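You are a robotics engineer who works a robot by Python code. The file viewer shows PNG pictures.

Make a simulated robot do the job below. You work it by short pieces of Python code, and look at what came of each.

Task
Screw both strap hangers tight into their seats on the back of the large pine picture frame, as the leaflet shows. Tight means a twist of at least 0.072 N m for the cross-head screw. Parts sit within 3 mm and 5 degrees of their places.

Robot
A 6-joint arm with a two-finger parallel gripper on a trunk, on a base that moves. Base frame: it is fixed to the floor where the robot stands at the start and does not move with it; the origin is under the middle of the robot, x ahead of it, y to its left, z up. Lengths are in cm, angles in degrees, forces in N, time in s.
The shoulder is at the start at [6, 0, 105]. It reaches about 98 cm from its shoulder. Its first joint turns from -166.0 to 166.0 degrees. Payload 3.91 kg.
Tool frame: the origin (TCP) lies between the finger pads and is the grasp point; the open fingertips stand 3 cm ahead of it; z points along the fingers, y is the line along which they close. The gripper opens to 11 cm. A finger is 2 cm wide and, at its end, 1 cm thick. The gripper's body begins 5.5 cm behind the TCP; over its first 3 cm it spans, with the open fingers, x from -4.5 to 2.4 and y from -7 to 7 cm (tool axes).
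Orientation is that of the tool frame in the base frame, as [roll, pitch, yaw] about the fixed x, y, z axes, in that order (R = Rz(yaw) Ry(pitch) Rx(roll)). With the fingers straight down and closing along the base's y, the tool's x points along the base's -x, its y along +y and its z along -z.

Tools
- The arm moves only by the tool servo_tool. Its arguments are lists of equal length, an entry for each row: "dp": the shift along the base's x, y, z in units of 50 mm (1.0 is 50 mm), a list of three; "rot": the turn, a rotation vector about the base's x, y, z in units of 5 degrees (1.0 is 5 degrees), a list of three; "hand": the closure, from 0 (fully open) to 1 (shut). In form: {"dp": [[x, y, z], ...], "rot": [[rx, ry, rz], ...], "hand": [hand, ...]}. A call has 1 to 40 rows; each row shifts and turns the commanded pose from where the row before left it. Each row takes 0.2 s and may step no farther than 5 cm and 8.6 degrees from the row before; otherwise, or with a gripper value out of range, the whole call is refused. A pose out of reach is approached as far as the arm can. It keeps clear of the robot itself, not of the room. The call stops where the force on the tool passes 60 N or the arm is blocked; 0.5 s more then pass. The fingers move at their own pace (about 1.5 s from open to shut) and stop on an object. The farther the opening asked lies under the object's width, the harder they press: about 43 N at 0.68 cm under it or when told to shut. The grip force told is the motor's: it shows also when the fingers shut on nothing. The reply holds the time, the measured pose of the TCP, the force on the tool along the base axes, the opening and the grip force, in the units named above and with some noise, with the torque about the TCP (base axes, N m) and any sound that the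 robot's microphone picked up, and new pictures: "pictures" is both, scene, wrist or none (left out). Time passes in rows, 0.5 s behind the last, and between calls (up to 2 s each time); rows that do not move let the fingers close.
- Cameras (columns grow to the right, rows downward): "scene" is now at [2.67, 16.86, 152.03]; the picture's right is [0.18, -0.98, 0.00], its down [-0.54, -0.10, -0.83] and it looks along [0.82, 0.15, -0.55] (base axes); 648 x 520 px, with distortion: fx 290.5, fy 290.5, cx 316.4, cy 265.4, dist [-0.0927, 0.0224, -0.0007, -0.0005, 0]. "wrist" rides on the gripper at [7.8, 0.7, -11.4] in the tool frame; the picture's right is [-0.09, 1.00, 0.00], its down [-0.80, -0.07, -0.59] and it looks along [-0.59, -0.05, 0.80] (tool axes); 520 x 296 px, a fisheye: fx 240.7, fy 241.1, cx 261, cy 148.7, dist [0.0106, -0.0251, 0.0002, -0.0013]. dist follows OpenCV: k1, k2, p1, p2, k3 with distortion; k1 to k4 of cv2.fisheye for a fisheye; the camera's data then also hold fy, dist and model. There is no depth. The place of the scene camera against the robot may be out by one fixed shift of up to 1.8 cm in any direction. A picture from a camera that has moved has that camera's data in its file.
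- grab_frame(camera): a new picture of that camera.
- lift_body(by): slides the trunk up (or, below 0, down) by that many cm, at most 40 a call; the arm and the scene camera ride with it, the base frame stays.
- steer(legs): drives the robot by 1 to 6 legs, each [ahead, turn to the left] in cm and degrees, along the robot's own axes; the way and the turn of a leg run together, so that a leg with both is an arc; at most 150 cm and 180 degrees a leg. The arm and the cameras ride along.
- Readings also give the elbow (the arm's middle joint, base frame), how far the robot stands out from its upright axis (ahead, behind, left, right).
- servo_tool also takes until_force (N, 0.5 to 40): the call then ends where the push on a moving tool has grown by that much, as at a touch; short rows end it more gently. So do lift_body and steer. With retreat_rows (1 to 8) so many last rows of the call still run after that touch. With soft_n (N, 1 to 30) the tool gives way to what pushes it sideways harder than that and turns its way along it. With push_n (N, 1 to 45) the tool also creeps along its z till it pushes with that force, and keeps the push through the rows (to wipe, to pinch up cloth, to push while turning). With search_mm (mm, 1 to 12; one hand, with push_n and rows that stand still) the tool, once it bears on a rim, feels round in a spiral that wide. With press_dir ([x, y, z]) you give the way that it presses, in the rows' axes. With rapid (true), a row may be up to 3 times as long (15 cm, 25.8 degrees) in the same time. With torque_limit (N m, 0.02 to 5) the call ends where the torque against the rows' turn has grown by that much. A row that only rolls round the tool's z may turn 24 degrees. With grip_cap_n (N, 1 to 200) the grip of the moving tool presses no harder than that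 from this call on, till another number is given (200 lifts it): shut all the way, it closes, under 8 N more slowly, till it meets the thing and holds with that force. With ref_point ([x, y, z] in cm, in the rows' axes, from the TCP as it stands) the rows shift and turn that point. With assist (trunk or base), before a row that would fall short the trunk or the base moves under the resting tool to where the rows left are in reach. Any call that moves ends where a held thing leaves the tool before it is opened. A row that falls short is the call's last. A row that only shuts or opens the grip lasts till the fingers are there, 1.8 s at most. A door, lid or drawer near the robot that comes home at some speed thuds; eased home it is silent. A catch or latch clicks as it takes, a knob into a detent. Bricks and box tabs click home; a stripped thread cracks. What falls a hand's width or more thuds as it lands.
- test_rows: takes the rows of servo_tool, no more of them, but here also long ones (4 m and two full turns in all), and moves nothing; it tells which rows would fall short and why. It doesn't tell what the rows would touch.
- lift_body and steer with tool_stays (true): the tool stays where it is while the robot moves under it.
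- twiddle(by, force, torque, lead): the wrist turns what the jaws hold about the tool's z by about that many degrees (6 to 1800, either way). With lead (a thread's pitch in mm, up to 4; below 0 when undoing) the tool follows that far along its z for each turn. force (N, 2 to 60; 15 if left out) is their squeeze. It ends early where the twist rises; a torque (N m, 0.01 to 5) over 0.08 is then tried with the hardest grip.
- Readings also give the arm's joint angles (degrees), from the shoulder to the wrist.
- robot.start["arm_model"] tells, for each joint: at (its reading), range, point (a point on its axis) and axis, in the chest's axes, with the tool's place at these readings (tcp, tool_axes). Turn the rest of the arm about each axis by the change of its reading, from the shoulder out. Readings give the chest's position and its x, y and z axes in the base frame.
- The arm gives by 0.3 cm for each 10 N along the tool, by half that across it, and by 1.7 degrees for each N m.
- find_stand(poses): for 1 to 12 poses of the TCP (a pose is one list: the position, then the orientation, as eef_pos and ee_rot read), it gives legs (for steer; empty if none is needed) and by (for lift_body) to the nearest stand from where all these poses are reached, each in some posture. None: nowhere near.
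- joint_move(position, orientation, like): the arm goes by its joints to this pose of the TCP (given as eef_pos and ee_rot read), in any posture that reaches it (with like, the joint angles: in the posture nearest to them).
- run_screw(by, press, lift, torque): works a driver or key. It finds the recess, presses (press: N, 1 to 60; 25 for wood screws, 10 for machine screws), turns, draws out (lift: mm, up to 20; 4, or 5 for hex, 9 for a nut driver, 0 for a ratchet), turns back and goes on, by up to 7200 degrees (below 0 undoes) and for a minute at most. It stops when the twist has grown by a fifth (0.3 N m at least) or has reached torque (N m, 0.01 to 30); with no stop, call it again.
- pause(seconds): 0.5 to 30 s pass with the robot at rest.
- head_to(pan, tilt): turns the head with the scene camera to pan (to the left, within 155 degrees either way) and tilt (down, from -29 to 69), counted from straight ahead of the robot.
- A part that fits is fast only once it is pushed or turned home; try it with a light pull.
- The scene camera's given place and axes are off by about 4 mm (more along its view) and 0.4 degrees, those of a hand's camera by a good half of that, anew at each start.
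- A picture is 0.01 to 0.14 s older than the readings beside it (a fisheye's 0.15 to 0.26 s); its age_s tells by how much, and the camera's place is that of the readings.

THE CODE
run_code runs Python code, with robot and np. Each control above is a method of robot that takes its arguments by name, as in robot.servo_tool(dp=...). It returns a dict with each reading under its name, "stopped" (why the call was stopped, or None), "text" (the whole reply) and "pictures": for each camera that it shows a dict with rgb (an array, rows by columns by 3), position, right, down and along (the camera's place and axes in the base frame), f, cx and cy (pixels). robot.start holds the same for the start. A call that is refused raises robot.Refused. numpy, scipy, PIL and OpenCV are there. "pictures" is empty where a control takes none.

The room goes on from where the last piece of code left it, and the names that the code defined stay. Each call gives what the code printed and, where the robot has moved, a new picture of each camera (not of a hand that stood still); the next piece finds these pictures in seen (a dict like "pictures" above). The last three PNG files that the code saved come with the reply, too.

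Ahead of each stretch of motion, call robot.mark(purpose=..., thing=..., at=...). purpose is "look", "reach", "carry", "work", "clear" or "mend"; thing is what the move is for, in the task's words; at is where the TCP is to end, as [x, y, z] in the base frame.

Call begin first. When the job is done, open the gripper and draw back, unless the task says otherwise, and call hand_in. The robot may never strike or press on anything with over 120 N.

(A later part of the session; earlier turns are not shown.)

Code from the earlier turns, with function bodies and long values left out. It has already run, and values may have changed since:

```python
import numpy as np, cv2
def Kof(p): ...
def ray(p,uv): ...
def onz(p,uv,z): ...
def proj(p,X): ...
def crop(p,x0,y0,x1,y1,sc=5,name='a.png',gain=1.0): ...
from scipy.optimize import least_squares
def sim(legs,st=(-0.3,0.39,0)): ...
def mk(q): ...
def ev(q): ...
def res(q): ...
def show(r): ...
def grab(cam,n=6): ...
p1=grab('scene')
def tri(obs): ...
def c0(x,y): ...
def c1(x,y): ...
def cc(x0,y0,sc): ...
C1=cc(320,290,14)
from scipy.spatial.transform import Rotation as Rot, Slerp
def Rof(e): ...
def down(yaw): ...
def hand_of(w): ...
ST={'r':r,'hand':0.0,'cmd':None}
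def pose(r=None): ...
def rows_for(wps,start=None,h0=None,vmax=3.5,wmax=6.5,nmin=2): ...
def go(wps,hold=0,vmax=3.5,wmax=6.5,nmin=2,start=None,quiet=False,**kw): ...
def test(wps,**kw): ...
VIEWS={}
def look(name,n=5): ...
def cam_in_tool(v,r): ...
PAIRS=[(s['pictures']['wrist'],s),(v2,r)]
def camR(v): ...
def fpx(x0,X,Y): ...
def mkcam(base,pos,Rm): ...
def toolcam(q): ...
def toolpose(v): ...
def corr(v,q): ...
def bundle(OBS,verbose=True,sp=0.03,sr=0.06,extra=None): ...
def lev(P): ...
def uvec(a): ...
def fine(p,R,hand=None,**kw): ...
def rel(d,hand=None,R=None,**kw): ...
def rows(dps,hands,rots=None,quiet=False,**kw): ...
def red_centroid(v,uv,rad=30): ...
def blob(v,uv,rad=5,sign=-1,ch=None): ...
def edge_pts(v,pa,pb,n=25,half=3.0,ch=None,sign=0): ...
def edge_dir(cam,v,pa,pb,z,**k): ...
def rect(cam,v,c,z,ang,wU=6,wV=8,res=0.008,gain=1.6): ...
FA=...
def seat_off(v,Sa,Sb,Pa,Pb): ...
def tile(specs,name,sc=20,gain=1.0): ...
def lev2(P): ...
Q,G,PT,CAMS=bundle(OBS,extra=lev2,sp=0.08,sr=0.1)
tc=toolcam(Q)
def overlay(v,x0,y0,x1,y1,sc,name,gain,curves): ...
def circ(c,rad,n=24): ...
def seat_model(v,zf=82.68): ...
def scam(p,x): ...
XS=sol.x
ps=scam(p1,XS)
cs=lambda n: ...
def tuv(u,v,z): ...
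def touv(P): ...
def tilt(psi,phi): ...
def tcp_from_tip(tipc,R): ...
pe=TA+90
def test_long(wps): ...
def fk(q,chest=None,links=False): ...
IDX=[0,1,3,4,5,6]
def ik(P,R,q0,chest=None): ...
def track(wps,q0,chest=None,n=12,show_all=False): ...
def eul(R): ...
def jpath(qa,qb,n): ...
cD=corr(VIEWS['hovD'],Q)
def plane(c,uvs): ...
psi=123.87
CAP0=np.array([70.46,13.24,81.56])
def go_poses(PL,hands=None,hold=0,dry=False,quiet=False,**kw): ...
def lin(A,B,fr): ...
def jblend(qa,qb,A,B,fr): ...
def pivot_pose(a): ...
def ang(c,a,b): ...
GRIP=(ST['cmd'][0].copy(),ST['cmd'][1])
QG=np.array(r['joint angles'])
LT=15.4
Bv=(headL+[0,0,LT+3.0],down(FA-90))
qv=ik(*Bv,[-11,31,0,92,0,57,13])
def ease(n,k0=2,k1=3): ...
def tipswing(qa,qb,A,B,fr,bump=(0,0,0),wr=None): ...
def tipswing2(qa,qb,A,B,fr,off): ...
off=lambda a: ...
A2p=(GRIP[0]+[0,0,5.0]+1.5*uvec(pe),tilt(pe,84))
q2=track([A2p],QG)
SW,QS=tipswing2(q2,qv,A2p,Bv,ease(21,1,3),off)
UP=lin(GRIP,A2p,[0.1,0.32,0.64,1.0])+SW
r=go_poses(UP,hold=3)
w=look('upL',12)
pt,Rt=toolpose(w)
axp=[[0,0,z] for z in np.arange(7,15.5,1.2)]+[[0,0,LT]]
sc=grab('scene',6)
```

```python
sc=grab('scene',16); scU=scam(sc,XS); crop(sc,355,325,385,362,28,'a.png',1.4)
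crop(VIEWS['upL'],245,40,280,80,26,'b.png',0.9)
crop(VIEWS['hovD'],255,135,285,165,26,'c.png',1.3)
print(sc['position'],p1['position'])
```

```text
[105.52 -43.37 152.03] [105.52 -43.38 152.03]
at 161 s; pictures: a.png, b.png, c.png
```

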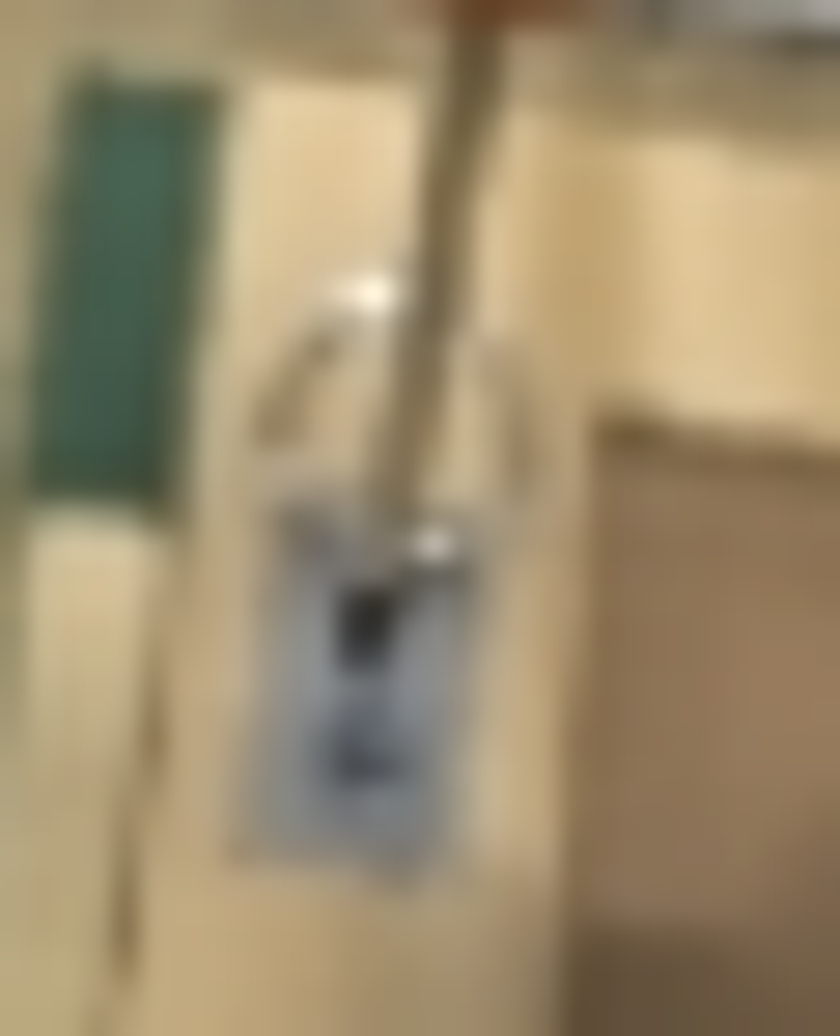

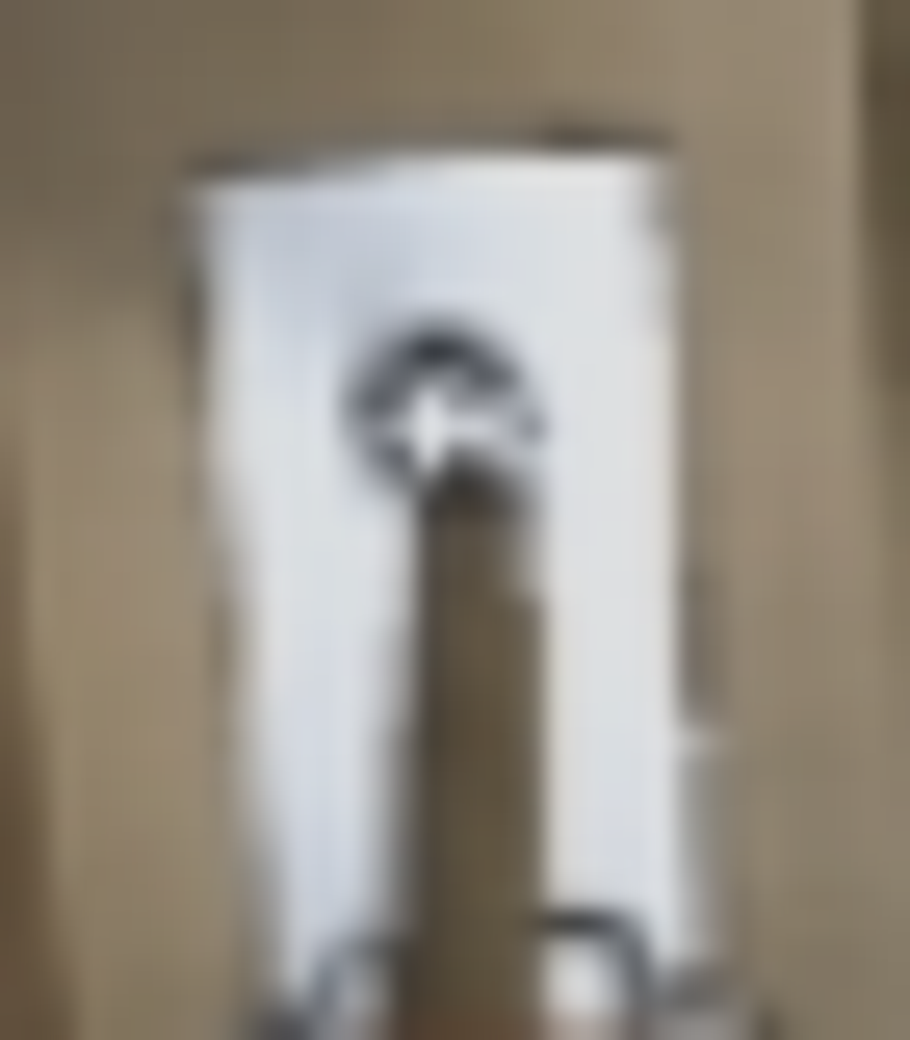

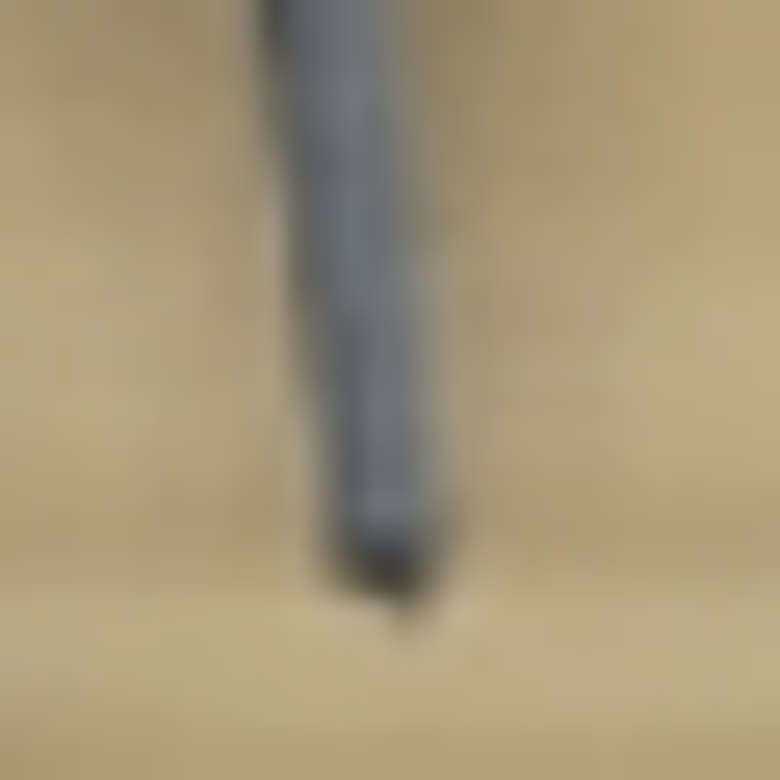

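```python
s28=cc(355,325,28); w26=cc(245,40,26); vU=VIEWS['upL']; cU=corr(vU,Q); pt,Rt=toolpose(vU)
Fw=onz(cU,w26(432,160),82.70); Fs=onz(scU,s28(345,868),82.70); print('front edge',Fw,Fs)
scL=mkcam(scU,scU['position']+(Fw-Fs),camR(scU))
for c in (scU,scL):
    X,e=tri([(cU,w26(465,462)),(c,s28(358,678))]); print('tip',X,e,'in tool',Rt.T@(X-pt))
    print('head',tri([(cU,w26(445,430)),(c,s28(358,728))]))
print('head at 83.42',onz(cU,w26(445,430),83.42),'from front edge',(onz(cU,w26(445,430),83.42)-Fw)@uvec(FA+90))
for z in (15.4,16,16.4,16.8,17.2): print(z,onz(tc,w26(465,462),z))
h26=cc(255,135,26)
for z in (80.5,80.7,80.9,81.2,81.5): print(z,'len from cap',(onz(cD,h26(398,605),z)-CAP0)@uvec(psi),(onz(ps,C1(254,92),z)-CAP0)@uvec(psi))
# collar centre in tool, from its width
w12=cc(225,25,12); a=ang(tc,w12(250,812),w12(648,812)); print('collar',tc['position']+ray(tc,w12(449,812))[0]*2.545/a)
```

```text
front edge [83.413 10.071 82.7  ] [83.359 10.149 82.7  ]
tip [82.841 10.997 84.521] [0.05, 0.05] in tool [ 0.213  0.165 17.201]
head (array([82.902, 11.08 , 83.694]), [0.05, 0.05])
tip [82.835 11.038 84.368] [0.04, 0.04] in tool [ 0.173  0.153 17.354]
head (array([82.896, 11.12 , 83.54 ]), [0.04, 0.04])
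head at 83.42 [82.923 11.165 83.42 ] from front edge 1.1984902828566266
15.4 [ 0.69   0.149 15.4  ]
16 [ 0.532  0.139 16.   ]
16.4 [ 0.426  0.133 16.4  ]
16.8 [ 0.321  0.126 16.8  ]
17.2 [ 0.215  0.12  17.2  ]
80.5 len from cap 19.388062031474103 19.299658683481734
80.7 len from cap 18.98797542209677 19.059158584164003
80.9 len from cap 18.587888812719438 18.818658484846274
81.2 len from cap 17.987758898653457 18.457908335869686
81.5 len from cap 17.38762898458746 18.097158186893086
collar [0.472 0.048 5.732]
at 161 s; pictures: none, as the robot has not moved
```

```python
TIP=np.array([0.2,0.12,17.25]); LT=17.25
robot.mark(purpose="work",thing="left cross-head screw",at=[82.9,11.5,100.5])
r=rows([[0.08,0.07,-0.2],[0,0,-0.15],[0,0,0],[0,0,0]],[1]*4,quiet=True); show(r)
w=look('aimL',12); PAIRS.append((w,r)); pt,Rt=toolpose(w); tipw=pt+Rt@TIP; print(tipw)
def aim_model(v,zh=83.42,zf=82.70):
    pt,Rt=toolpose(v); c=corr(v,Q); t=pt+Rt@TIP; ax=np.r_[t[:2],zf]
    fr=[ax-1.3*uvec(FA+90)+k*uvec(FA) for k in np.linspace(-1.2,1.2,5)]+[ax+k*uvec(FA+90)+sg*1.2*uvec(FA) for k in (-.6,0,.6,1.2) for sg in(-1,1)]
    return [(proj(c,fr),(0,255,0)),(proj(c,circ(np.r_[t[:2],zh],0.45,12)),(255,0,0))]
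overlay(w,245,40,280,80,26,'a.png',0.9,aim_model(w))
sc=grab('scene',12); crop(sc,355,325,385,362,26,'b.png',1.4)
```

```text
{'stopped': None, 'clock': 161.8, 'eef_pos': [82.98, 11.59, 101.47], 'ee_rot': [180.0, -0.1, -64.1], 'ft_force': [0.1, -0.1, -0.8], 'ft_torque': [-0.01, -0.03, 0.02], 'grip_width': 3.28, 'grip_force': 42.8, 'joint angles': [-11.2, 30.0, 0.0, 91.0, 0.0, 59.0, 13.3], 'robot x, y, heading': [121.45, -38.38, 118.1]}
[82.969 11.333 84.124]
at 162 s; pictures: scene, wrist, a.png, b.png
```

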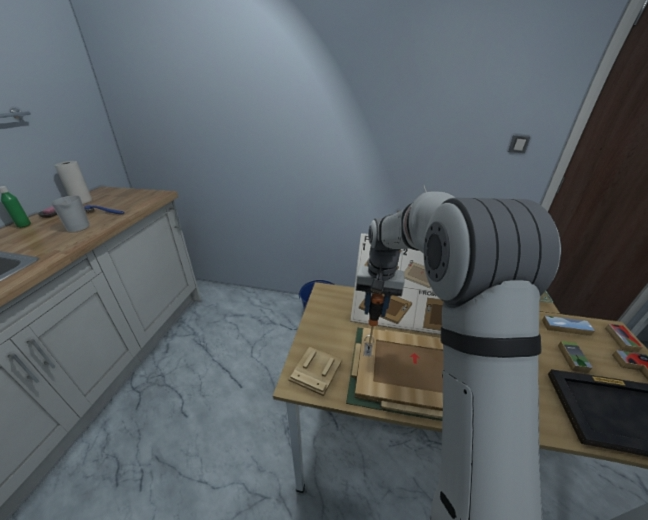

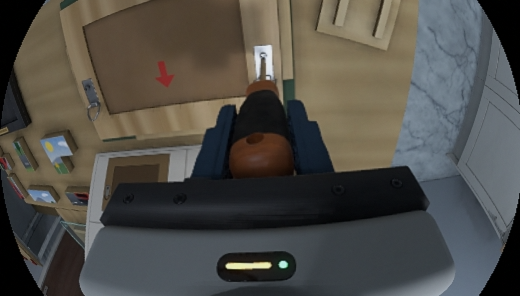

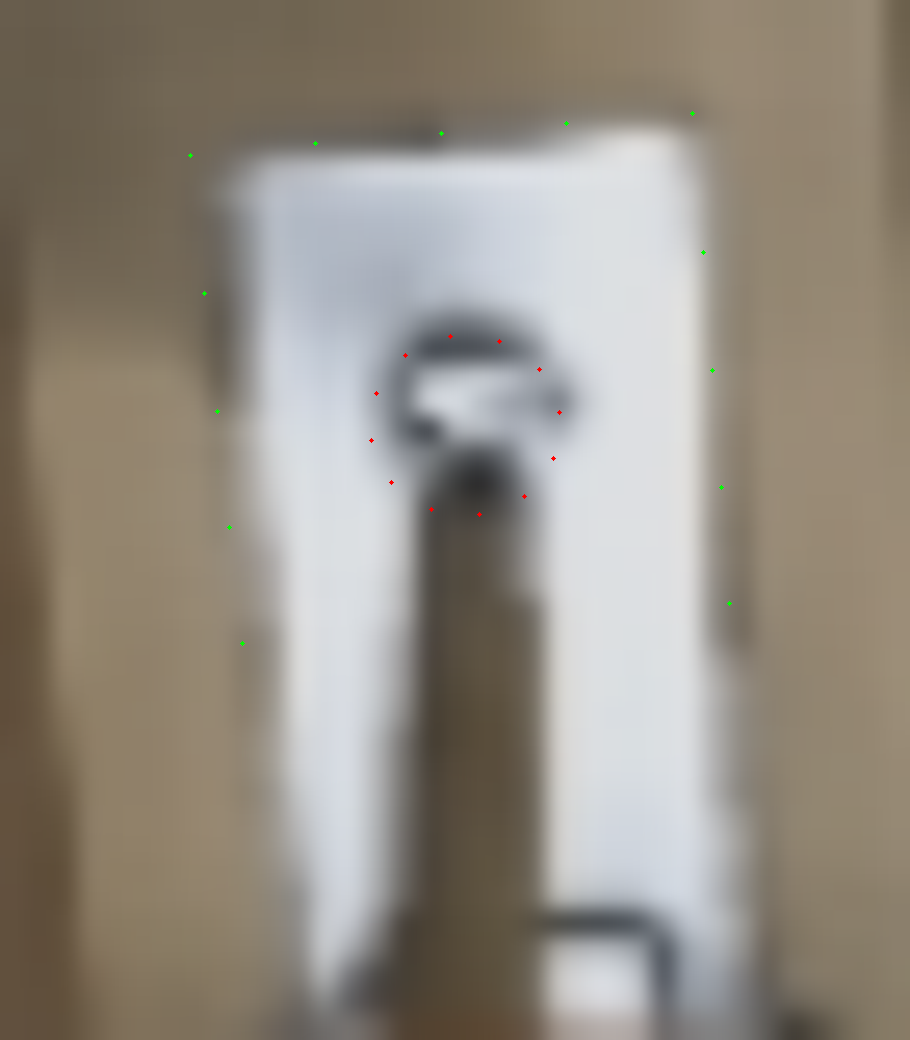

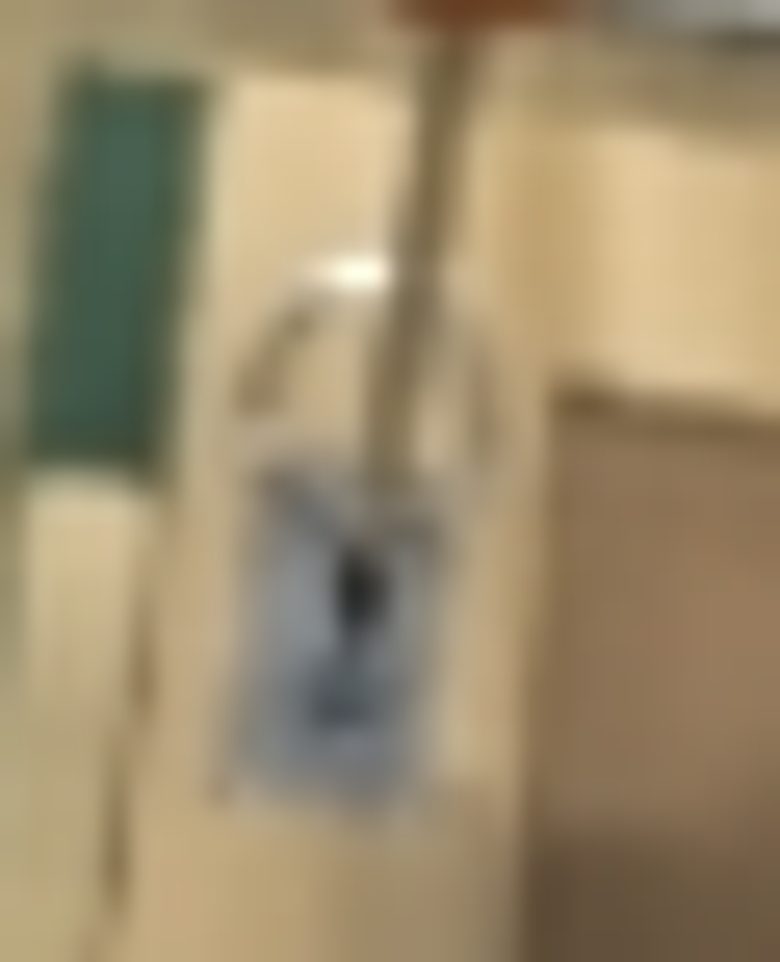

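```python
r=robot.run_screw(by=2400,press=10,lift=4,torque=0.10); ST['r']=r; ST['cmd']=None; print(r['text'])
w=look('runL1',12); PAIRS.append((w,r)); pt,Rt=toolpose(w); print(pt+Rt@TIP,Rt[:,2])
crop(w,225,25,305,115,12,'a.png',1.0)
sc=grab('scene',12); crop(sc,335,280,415,370,11,'b.png',1.3)
```

```text
clock: 222.3
eef_pos: [82.9, 11.12, 100.72]
ee_rot: [-179.7, 0.4, -169.0]
ft_force: [-0.2, 0.3, -0.6]
ft_torque: [-0.01, 0.04, 0.04]
grip_width: 3.27
grip_force: 42.8
joint angles: [-11.6, 30.2, 0.0, 91.7, -0.4, 58.5, 118.9]
elbow: [103.93, -14.47, 137.94]
trunk travel left (down, up): [-47.5, 13.5]
robot x, y, heading: [121.45, -38.38, 118.1]
stands out: [67.7, 26.0, 26.3, 26.3]
chest position: [121.6, -37.86, 104.97]
chest axes: [[-0.4688, 0.8833, -0.0001], [-0.8833, -0.4688, 0.0], [-0.0001, 0.0001, 1.0]]
head pan, tilt: [10.2, 33.5]
turned: 831.0
[82.868 11.241 83.509] [ 0.008 -0.004 -1.   ]
at 222 s; pictures: scene, wrist, a.png, b.png
```

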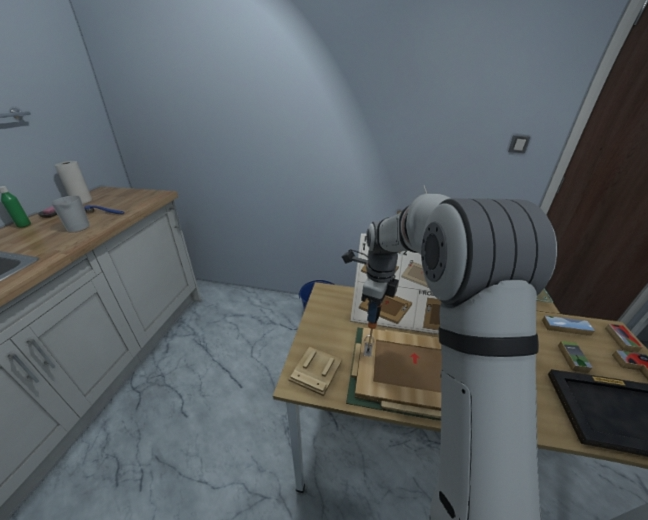

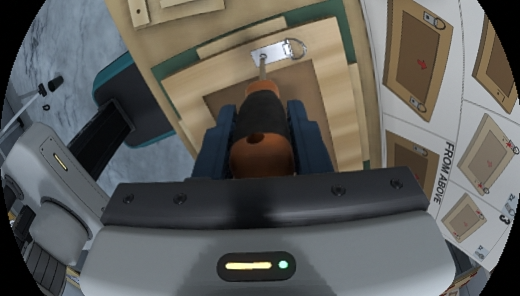

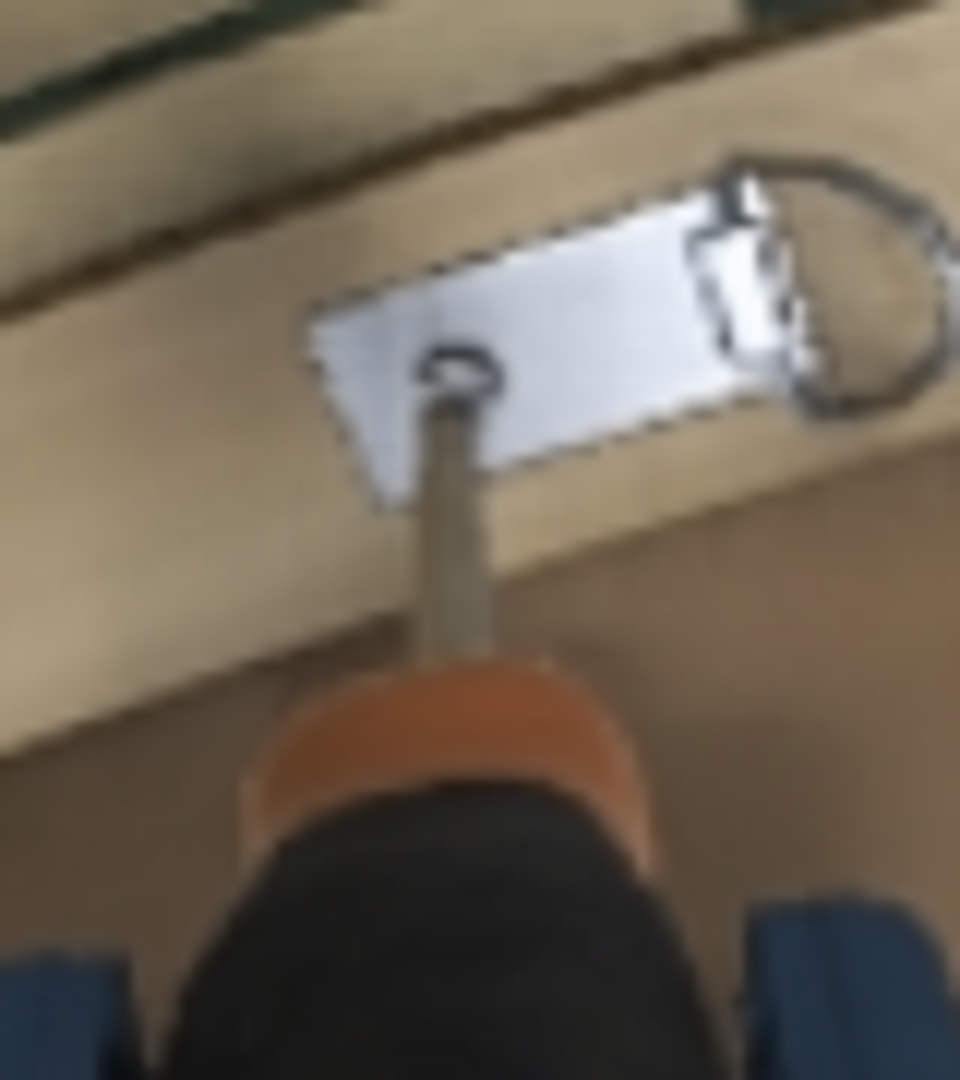

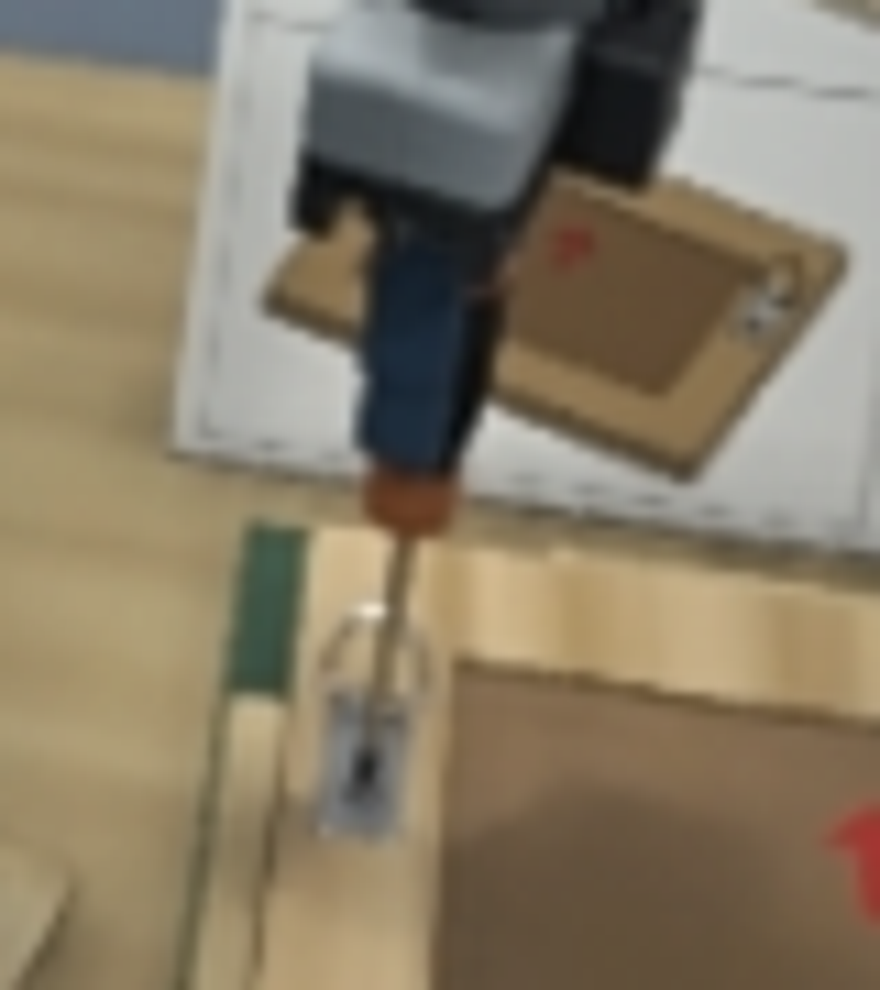

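```python
r=robot.run_screw(by=1500,press=10,lift=4,torque=0.10); ST['r']=r; ST['cmd']=None; print(r['text'])
w=look('runL2',12); PAIRS.append((w,r)); pt,Rt=toolpose(w); print(pt+Rt@TIP,Rt[:,2])
crop(w,225,25,305,115,12,'a.png',1.0)
```

```text
clock: 260.1
eef_pos: [82.86, 11.3, 100.11]
ee_rot: [-179.7, 0.6, -114.6]
ft_force: [0.0, 0.3, 0.9]
ft_torque: [-0.01, -0.02, -0.01]
grip_width: 3.27
grip_force: 42.7
joint angles: [-11.7, 30.5, 0.0, 92.4, -0.8, 57.0, 64.7]
elbow: [104.0, -14.32, 137.51]
trunk travel left (down, up): [-47.5, 13.5]
robot x, y, heading: [121.45, -38.38, 118.1]
stands out: [67.5, 26.0, 26.3, 26.3]
chest position: [121.61, -37.87, 104.96]
chest axes: [[-0.4688, 0.8833, 0.0], [-0.8833, -0.4688, 0.0001], [0.0, 0.0001, 1.0]]
head pan, tilt: [10.2, 33.5]
turned: 680.0
stopped: the twist has grown
[82.92  11.323 82.975] [ 0.007  0.008 -1.   ]
at 260 s; pictures: scene, wrist, a.png
```

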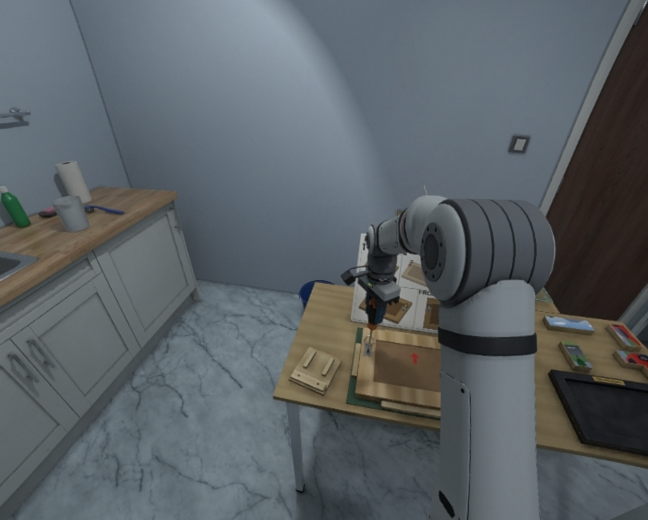

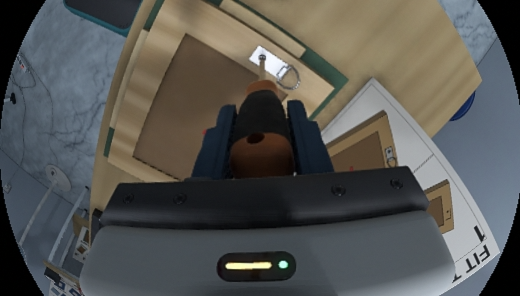

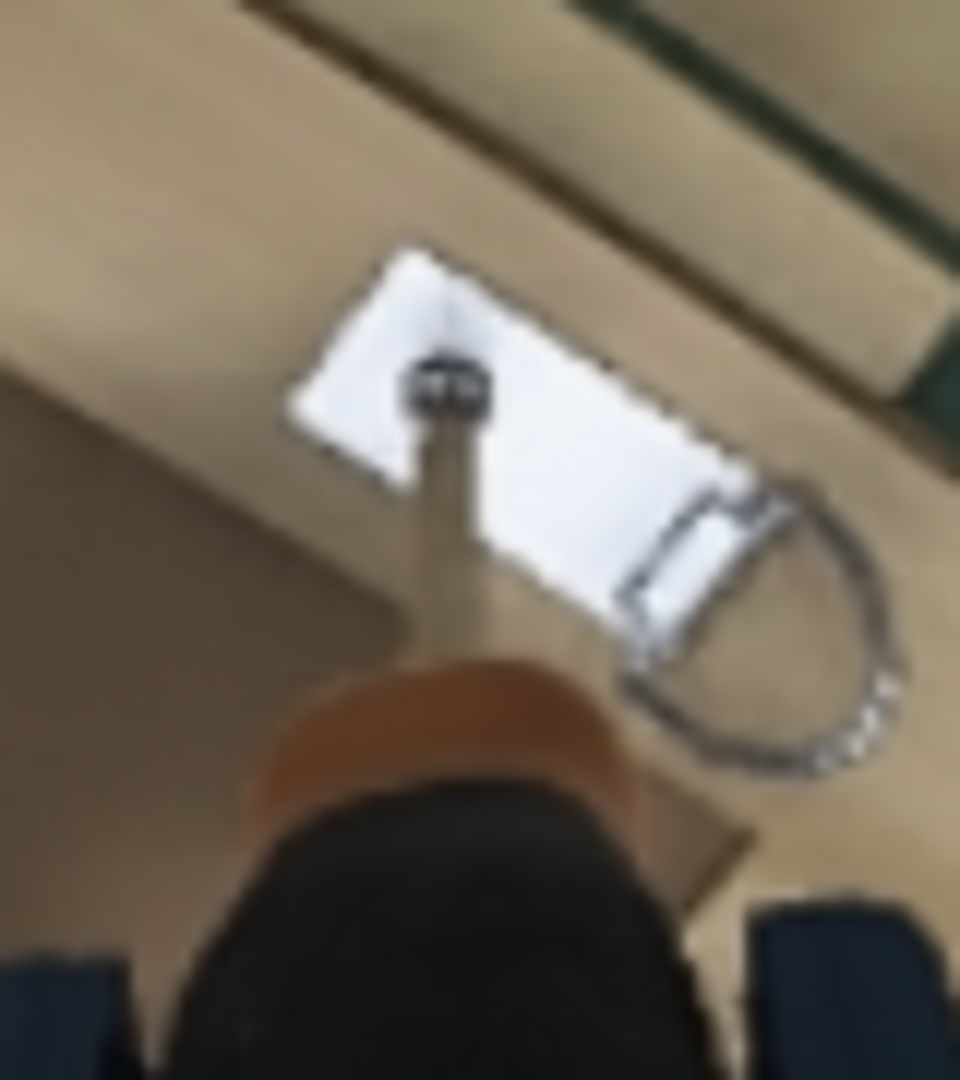

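```python
def twist(n=6):
    L=[robot.pause(seconds=0.5) for i in range(n)]; ST['r']=L[-1]
    M=np.array([a['ft_torque'] for a in L]); F=np.array([a['ft_force'] for a in L]); z=Rof(L[-1]['ee_rot']).apply(TIP-[0.04,0.06,-2.2]); z/=np.linalg.norm(z)
    t=-(M@z); print('twist %.3f +- %.3f'%(t.mean(),0.024/np.sqrt(n)),np.round(t,2),'F',F.mean(0).round(1),'yaw',L[-1]['ee_rot'][2],'z',L[-1]['eef_pos'][2]); return t.mean()
def turn(deg,n,down=0.0,**kw):
    p,R=pose(); ax=R.apply([0,0,1.]); ref=R.apply(TIP)
    dps=[[0,0,-down/2]]*(2 if down else 0)+[[0,0,0]]*n; rots=[[0,0,0]]*(2 if down else 0)+[(ax*deg).tolist()]*n
    r=robot.servo_tool(dp=(np.array(dps)/5).tolist(),rot=(np.array(rots)/5).tolist(),hand=[1.0]*len(dps),ref_point=ref.tolist(),**kw); ST['r']=r; ST['cmd']=None
    print(r['stopped'],r['ee_rot'],r['ft_force'],r['ft_torque'],r.get('sound','')); return r
robot.mark(purpose="work",thing="left cross-head screw",at=[82.86,11.3,100.1])
r=turn(1.0,12,down=0.28,torque_limit=0.07); print(r['text'])
twist(6)
```

```text
stopped in row 5: the torque grew by the amount asked; the commanded pose is now the measured one [-179.5, 0.6, -116.7] [-0.2, -0.1, -0.2] [0.01, -0.03, 0.08] 
clock: 261.7
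eef_pos: [82.83, 11.31, 100.13]
ee_rot: [-179.5, 0.6, -116.7]
ft_force: [-0.2, -0.1, -0.2]
ft_torque: [0.01, -0.03, 0.08]
grip_width: 3.27
grip_force: 42.8
joint angles: [-11.7, 30.7, 0.0, 92.0, -0.8, 57.4, 66.8]
elbow: [103.91, -14.07, 137.54]
joints allow a turn about the tool's z of: [100.0, -240.0]
trunk travel left (down, up): [-47.5, 13.5]
robot x, y, heading: [121.45, -38.38, 118.1]
stands out: [67.6, 26.0, 26.3, 26.3]
chest position: [121.6, -37.86, 104.96]
chest axes: [[-0.4688, 0.8833, -0.0001], [-0.8833, -0.4688, 0.0], [-0.0001, 0.0001, 1.0]]
head pan, tilt: [10.2, 33.5]
stopped in row 5: the torque grew by the amount asked; the commanded pose is now the measured one
twist 0.033 +- 0.010 [ 0.04  0.05  0.06  0.04  0.01 -0.  ] F [ 0.4 -0.1  0.7] yaw -116.7 z 100.13
at 265 s; pictures: scene, wrist
```

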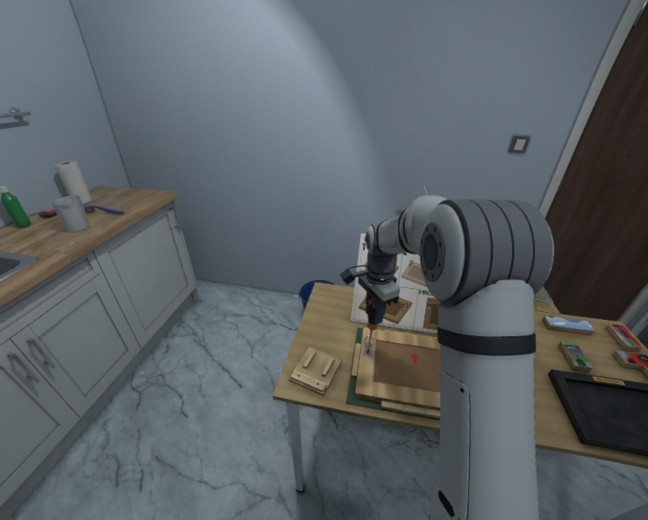

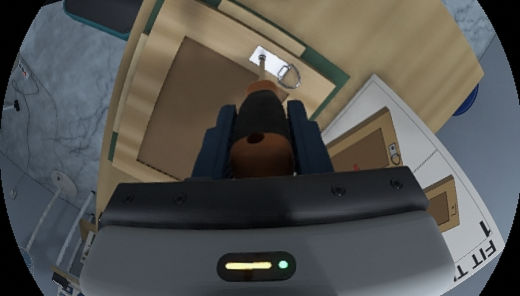

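```python
r=turn(1.0,1,down=0.28); t=twist(4)
for i in range(3):
    if t>=0.088: break
    r=turn(0.8,1); t=twist(4)
```

```text
None [-179.5, 0.8, -117.1] [1.3, -0.2, 6.5] [0.0, -0.12, 0.07] 
twist 0.030 +- 0.012 [0.02 0.04 0.04 0.02] F [0.8 0.2 6.8] yaw -117.5 z 100.15
None [-179.7, 0.6, -118.4] [-0.1, -0.5, 7.0] [-0.03, -0.01, 0.03] 
twist -0.002 +- 0.012 [-0.01 -0.02  0.02  0.  ] F [-0.   0.1  6.2] yaw -118.6 z 100.15
None [-179.7, 0.5, -119.0] [0.7, -0.5, 7.0] [-0.06, -0.08, 0.01] 
twist 0.008 +- 0.012 [ 0.01  0.02  0.01 -0.01] F [ 0.5 -0.6  6.4] yaw -119.2 z 100.15
None [-179.4, 0.6, -119.6] [0.5, -0.9, 7.4] [-0.09, -0.13, 0.03] 
twist 0.016 +- 0.012 [0.02 0.   0.   0.04] F [ 0.4 -0.4  6.4] yaw -119.7 z 100.16
at 276 s; pictures: scene, wrist
```

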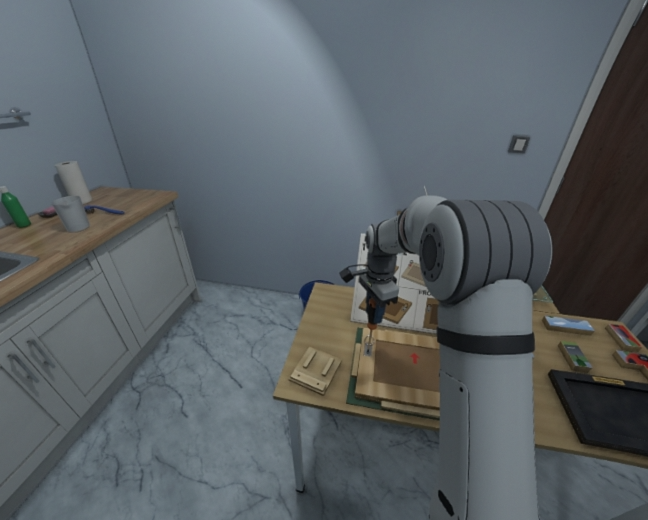

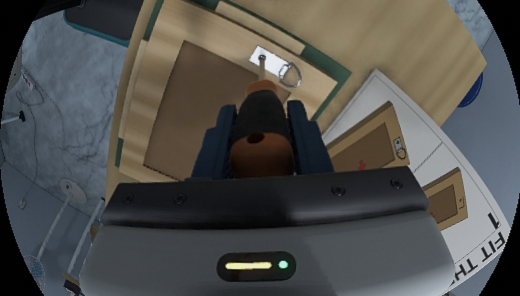

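```python
for i in range(8):
    r=turn(1.5,2); t0=r['ft_torque'][2]; t=twist(2)
    if (t0+2*t)/3>=0.06: break
w=look('chkL',8); crop(w,225,25,305,115,12,'a.png',1.0)
```

```text
None [-179.5, 0.5, -122.8] [-0.1, -1.4, 6.0] [-0.02, -0.03, 0.14] 
twist 0.040 +- 0.017 [0.04 0.04] F [0.3 0.4 6.6] yaw -122.9 z 100.16
at 278 s; pictures: scene, wrist, a.png
```

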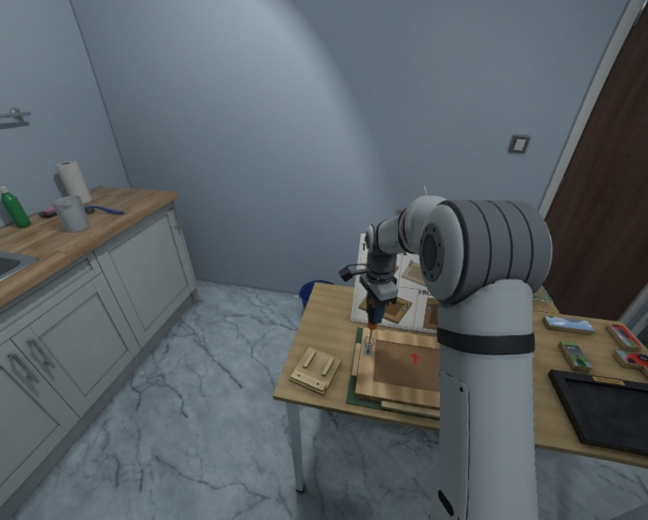

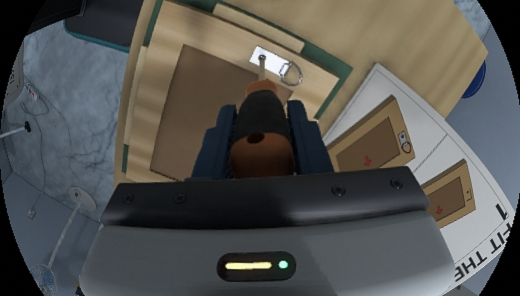

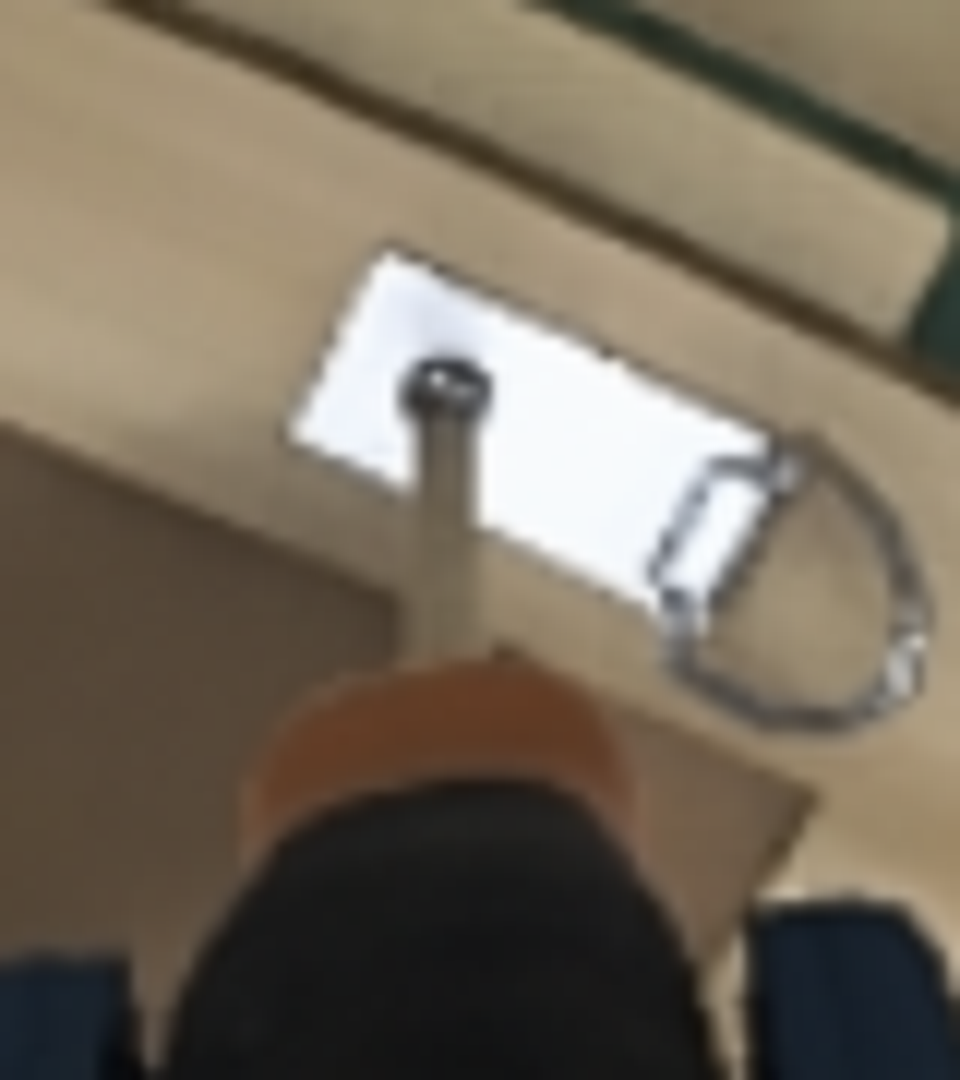

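```python
p,R0=pose(); ST['hand']=1.0; ST['cmd']=(p-[0,0,0.2],R0)
Rv=down(FA-90); headR=np.array([107.62,23.56,83.38]); aimR=headR+[0,0,0.9]-Rv.apply(TIP)
robot.mark(purpose="carry",thing="screwdriver",at=aimR.tolist())
r=go([(p+[0,0,1.5],R0,1),(p+[1.5,0.7,3.2],R0,1),(aimR+[-1.5,-0.7,2.0],Rv,1),(aimR,Rv,1)],vmax=2.6,wmax=6,hold=3)
w=look('aimR',12); PAIRS.append((w,r)); pt,Rt=toolpose(w); print(pt+Rt@TIP,Rt[:,2],ST['cmd'][0]-pt)
overlay(w,245,40,280,80,26,'a.png',0.9,aim_model(w,83.38,82.68))
crop(w,415,20,495,110,12,'b.png',1.2)
```

```text
clock: 281.3
eef_pos: [107.71, 23.76, 101.28]
ee_rot: [179.7, 0.1, -64.2]
ft_force: [0.1, -0.3, -1.4]
mean force: [-0.3, 0.23, -1.03]
ft_torque: [0.04, 0.01, -0.01]
grip_width: 3.27
grip_force: 43.1
joint angles: [16.9, 30.5, 0.0, 90.1, 0.3, 59.3, -15.0]
elbow: [114.33, -9.4, 137.78]
joints allow a turn about the tool's z of: [180.0, -150.0]
trunk travel left (down, up): [-47.5, 13.5]
robot x, y, heading: [121.45, -38.38, 118.1]
stands out: [66.1, 26.0, 26.3, 26.3]
chest position: [121.59, -37.85, 104.97]
chest axes: [[-0.4689, 0.8833, -0.0003], [-0.8833, -0.4689, 0.0], [-0.0001, 0.0002, 1.0]]
head pan, tilt: [10.2, 33.5]
[107.709  23.63   84.093] [-0.003 -0.001 -1.   ] [-0.148 -0.087  0.188]
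at 281 s; pictures: scene, wrist, a.png, b.png
```

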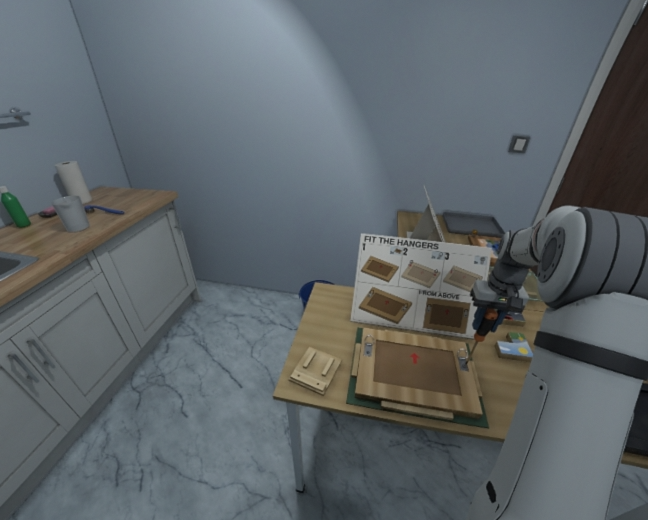

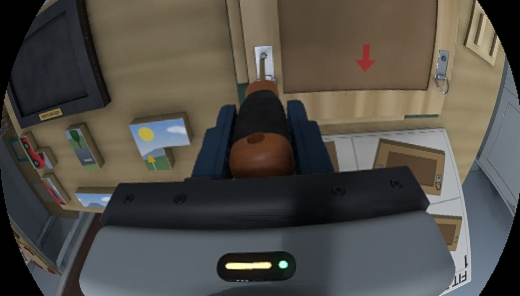

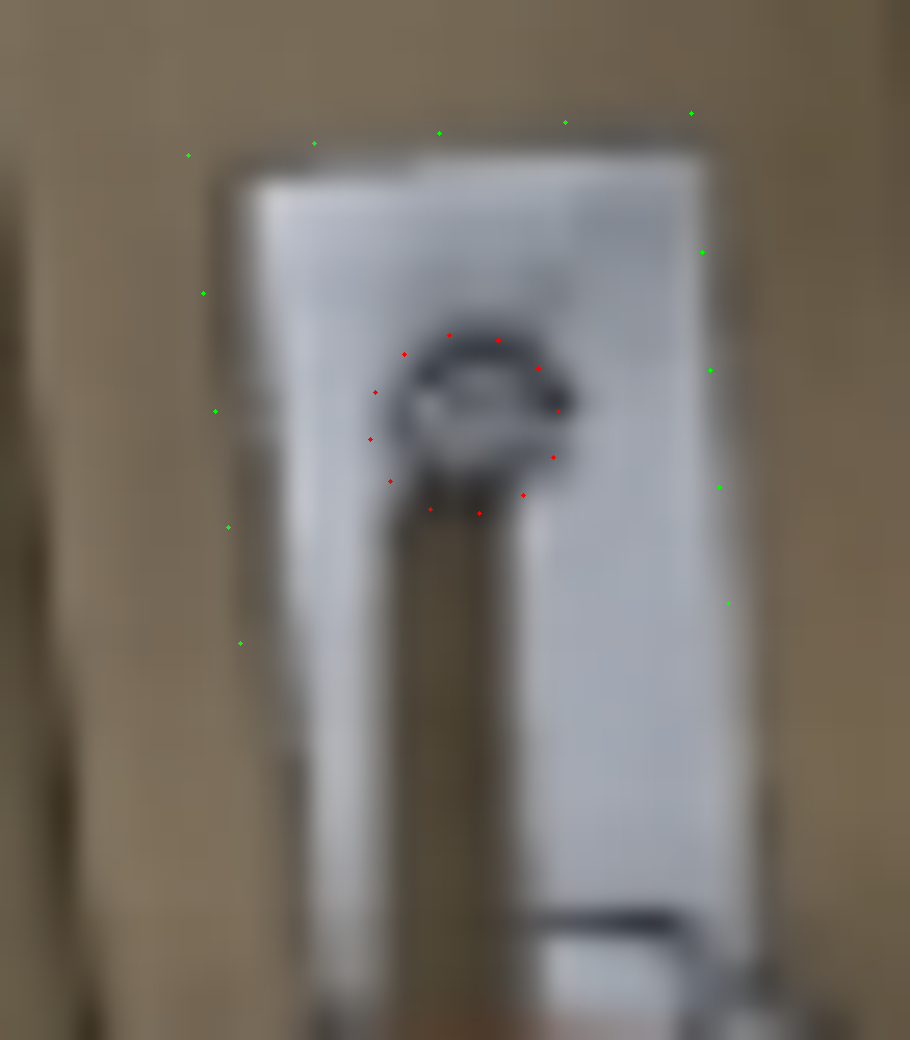

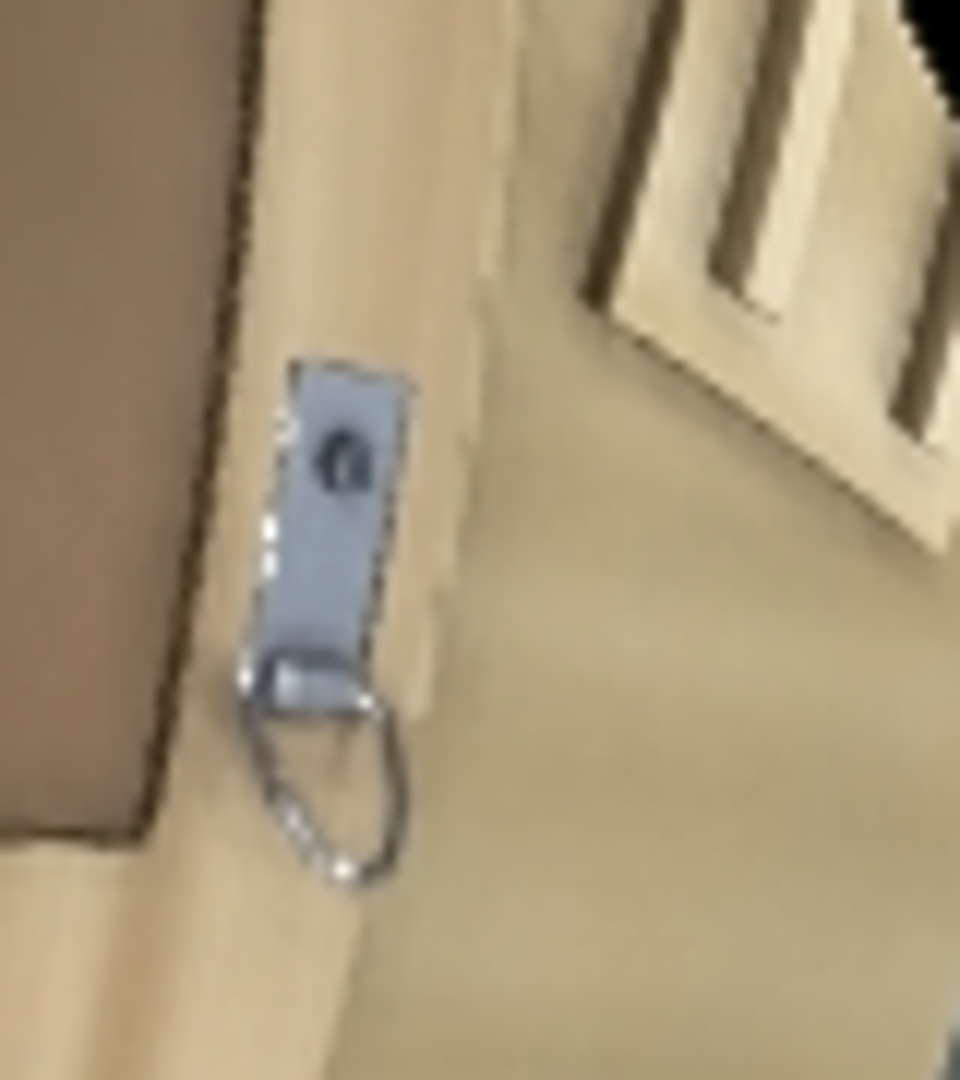

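```python
TIP=np.array([0.2,0.05,17.25])
robot.mark(purpose="work",thing="right cross-head screw",at=[107.55,23.7,100.1])
r=rows([[0,0,-0.2],[0,0,0]],[1]*2,quiet=True); show(r)
w=look('aimR2',12); PAIRS.append((w,r)); pt,Rt=toolpose(w); print(pt+Rt@TIP)
overlay(w,245,40,280,80,26,'a.png',1.2,aim_model(w,83.38,82.68))
```

```text
{'stopped': None, 'clock': 282.1, 'eef_pos': [107.72, 23.92, 101.41], 'ee_rot': [179.7, 0.1, -64.2], 'ft_force': [-0.3, 0.2, -1.5], 'ft_torque': [0.01, -0.02, 0.02], 'grip_width': 3.27, 'grip_force': 43.1, 'joint angles': [16.8, 30.7, 0.0, 90.0, 0.3, 59.3, -14.8], 'robot x, y, heading': [121.45, -38.38, 118.1]}
[107.625  23.621  84.164]
at 282 s; pictures: scene, wrist, a.png
```

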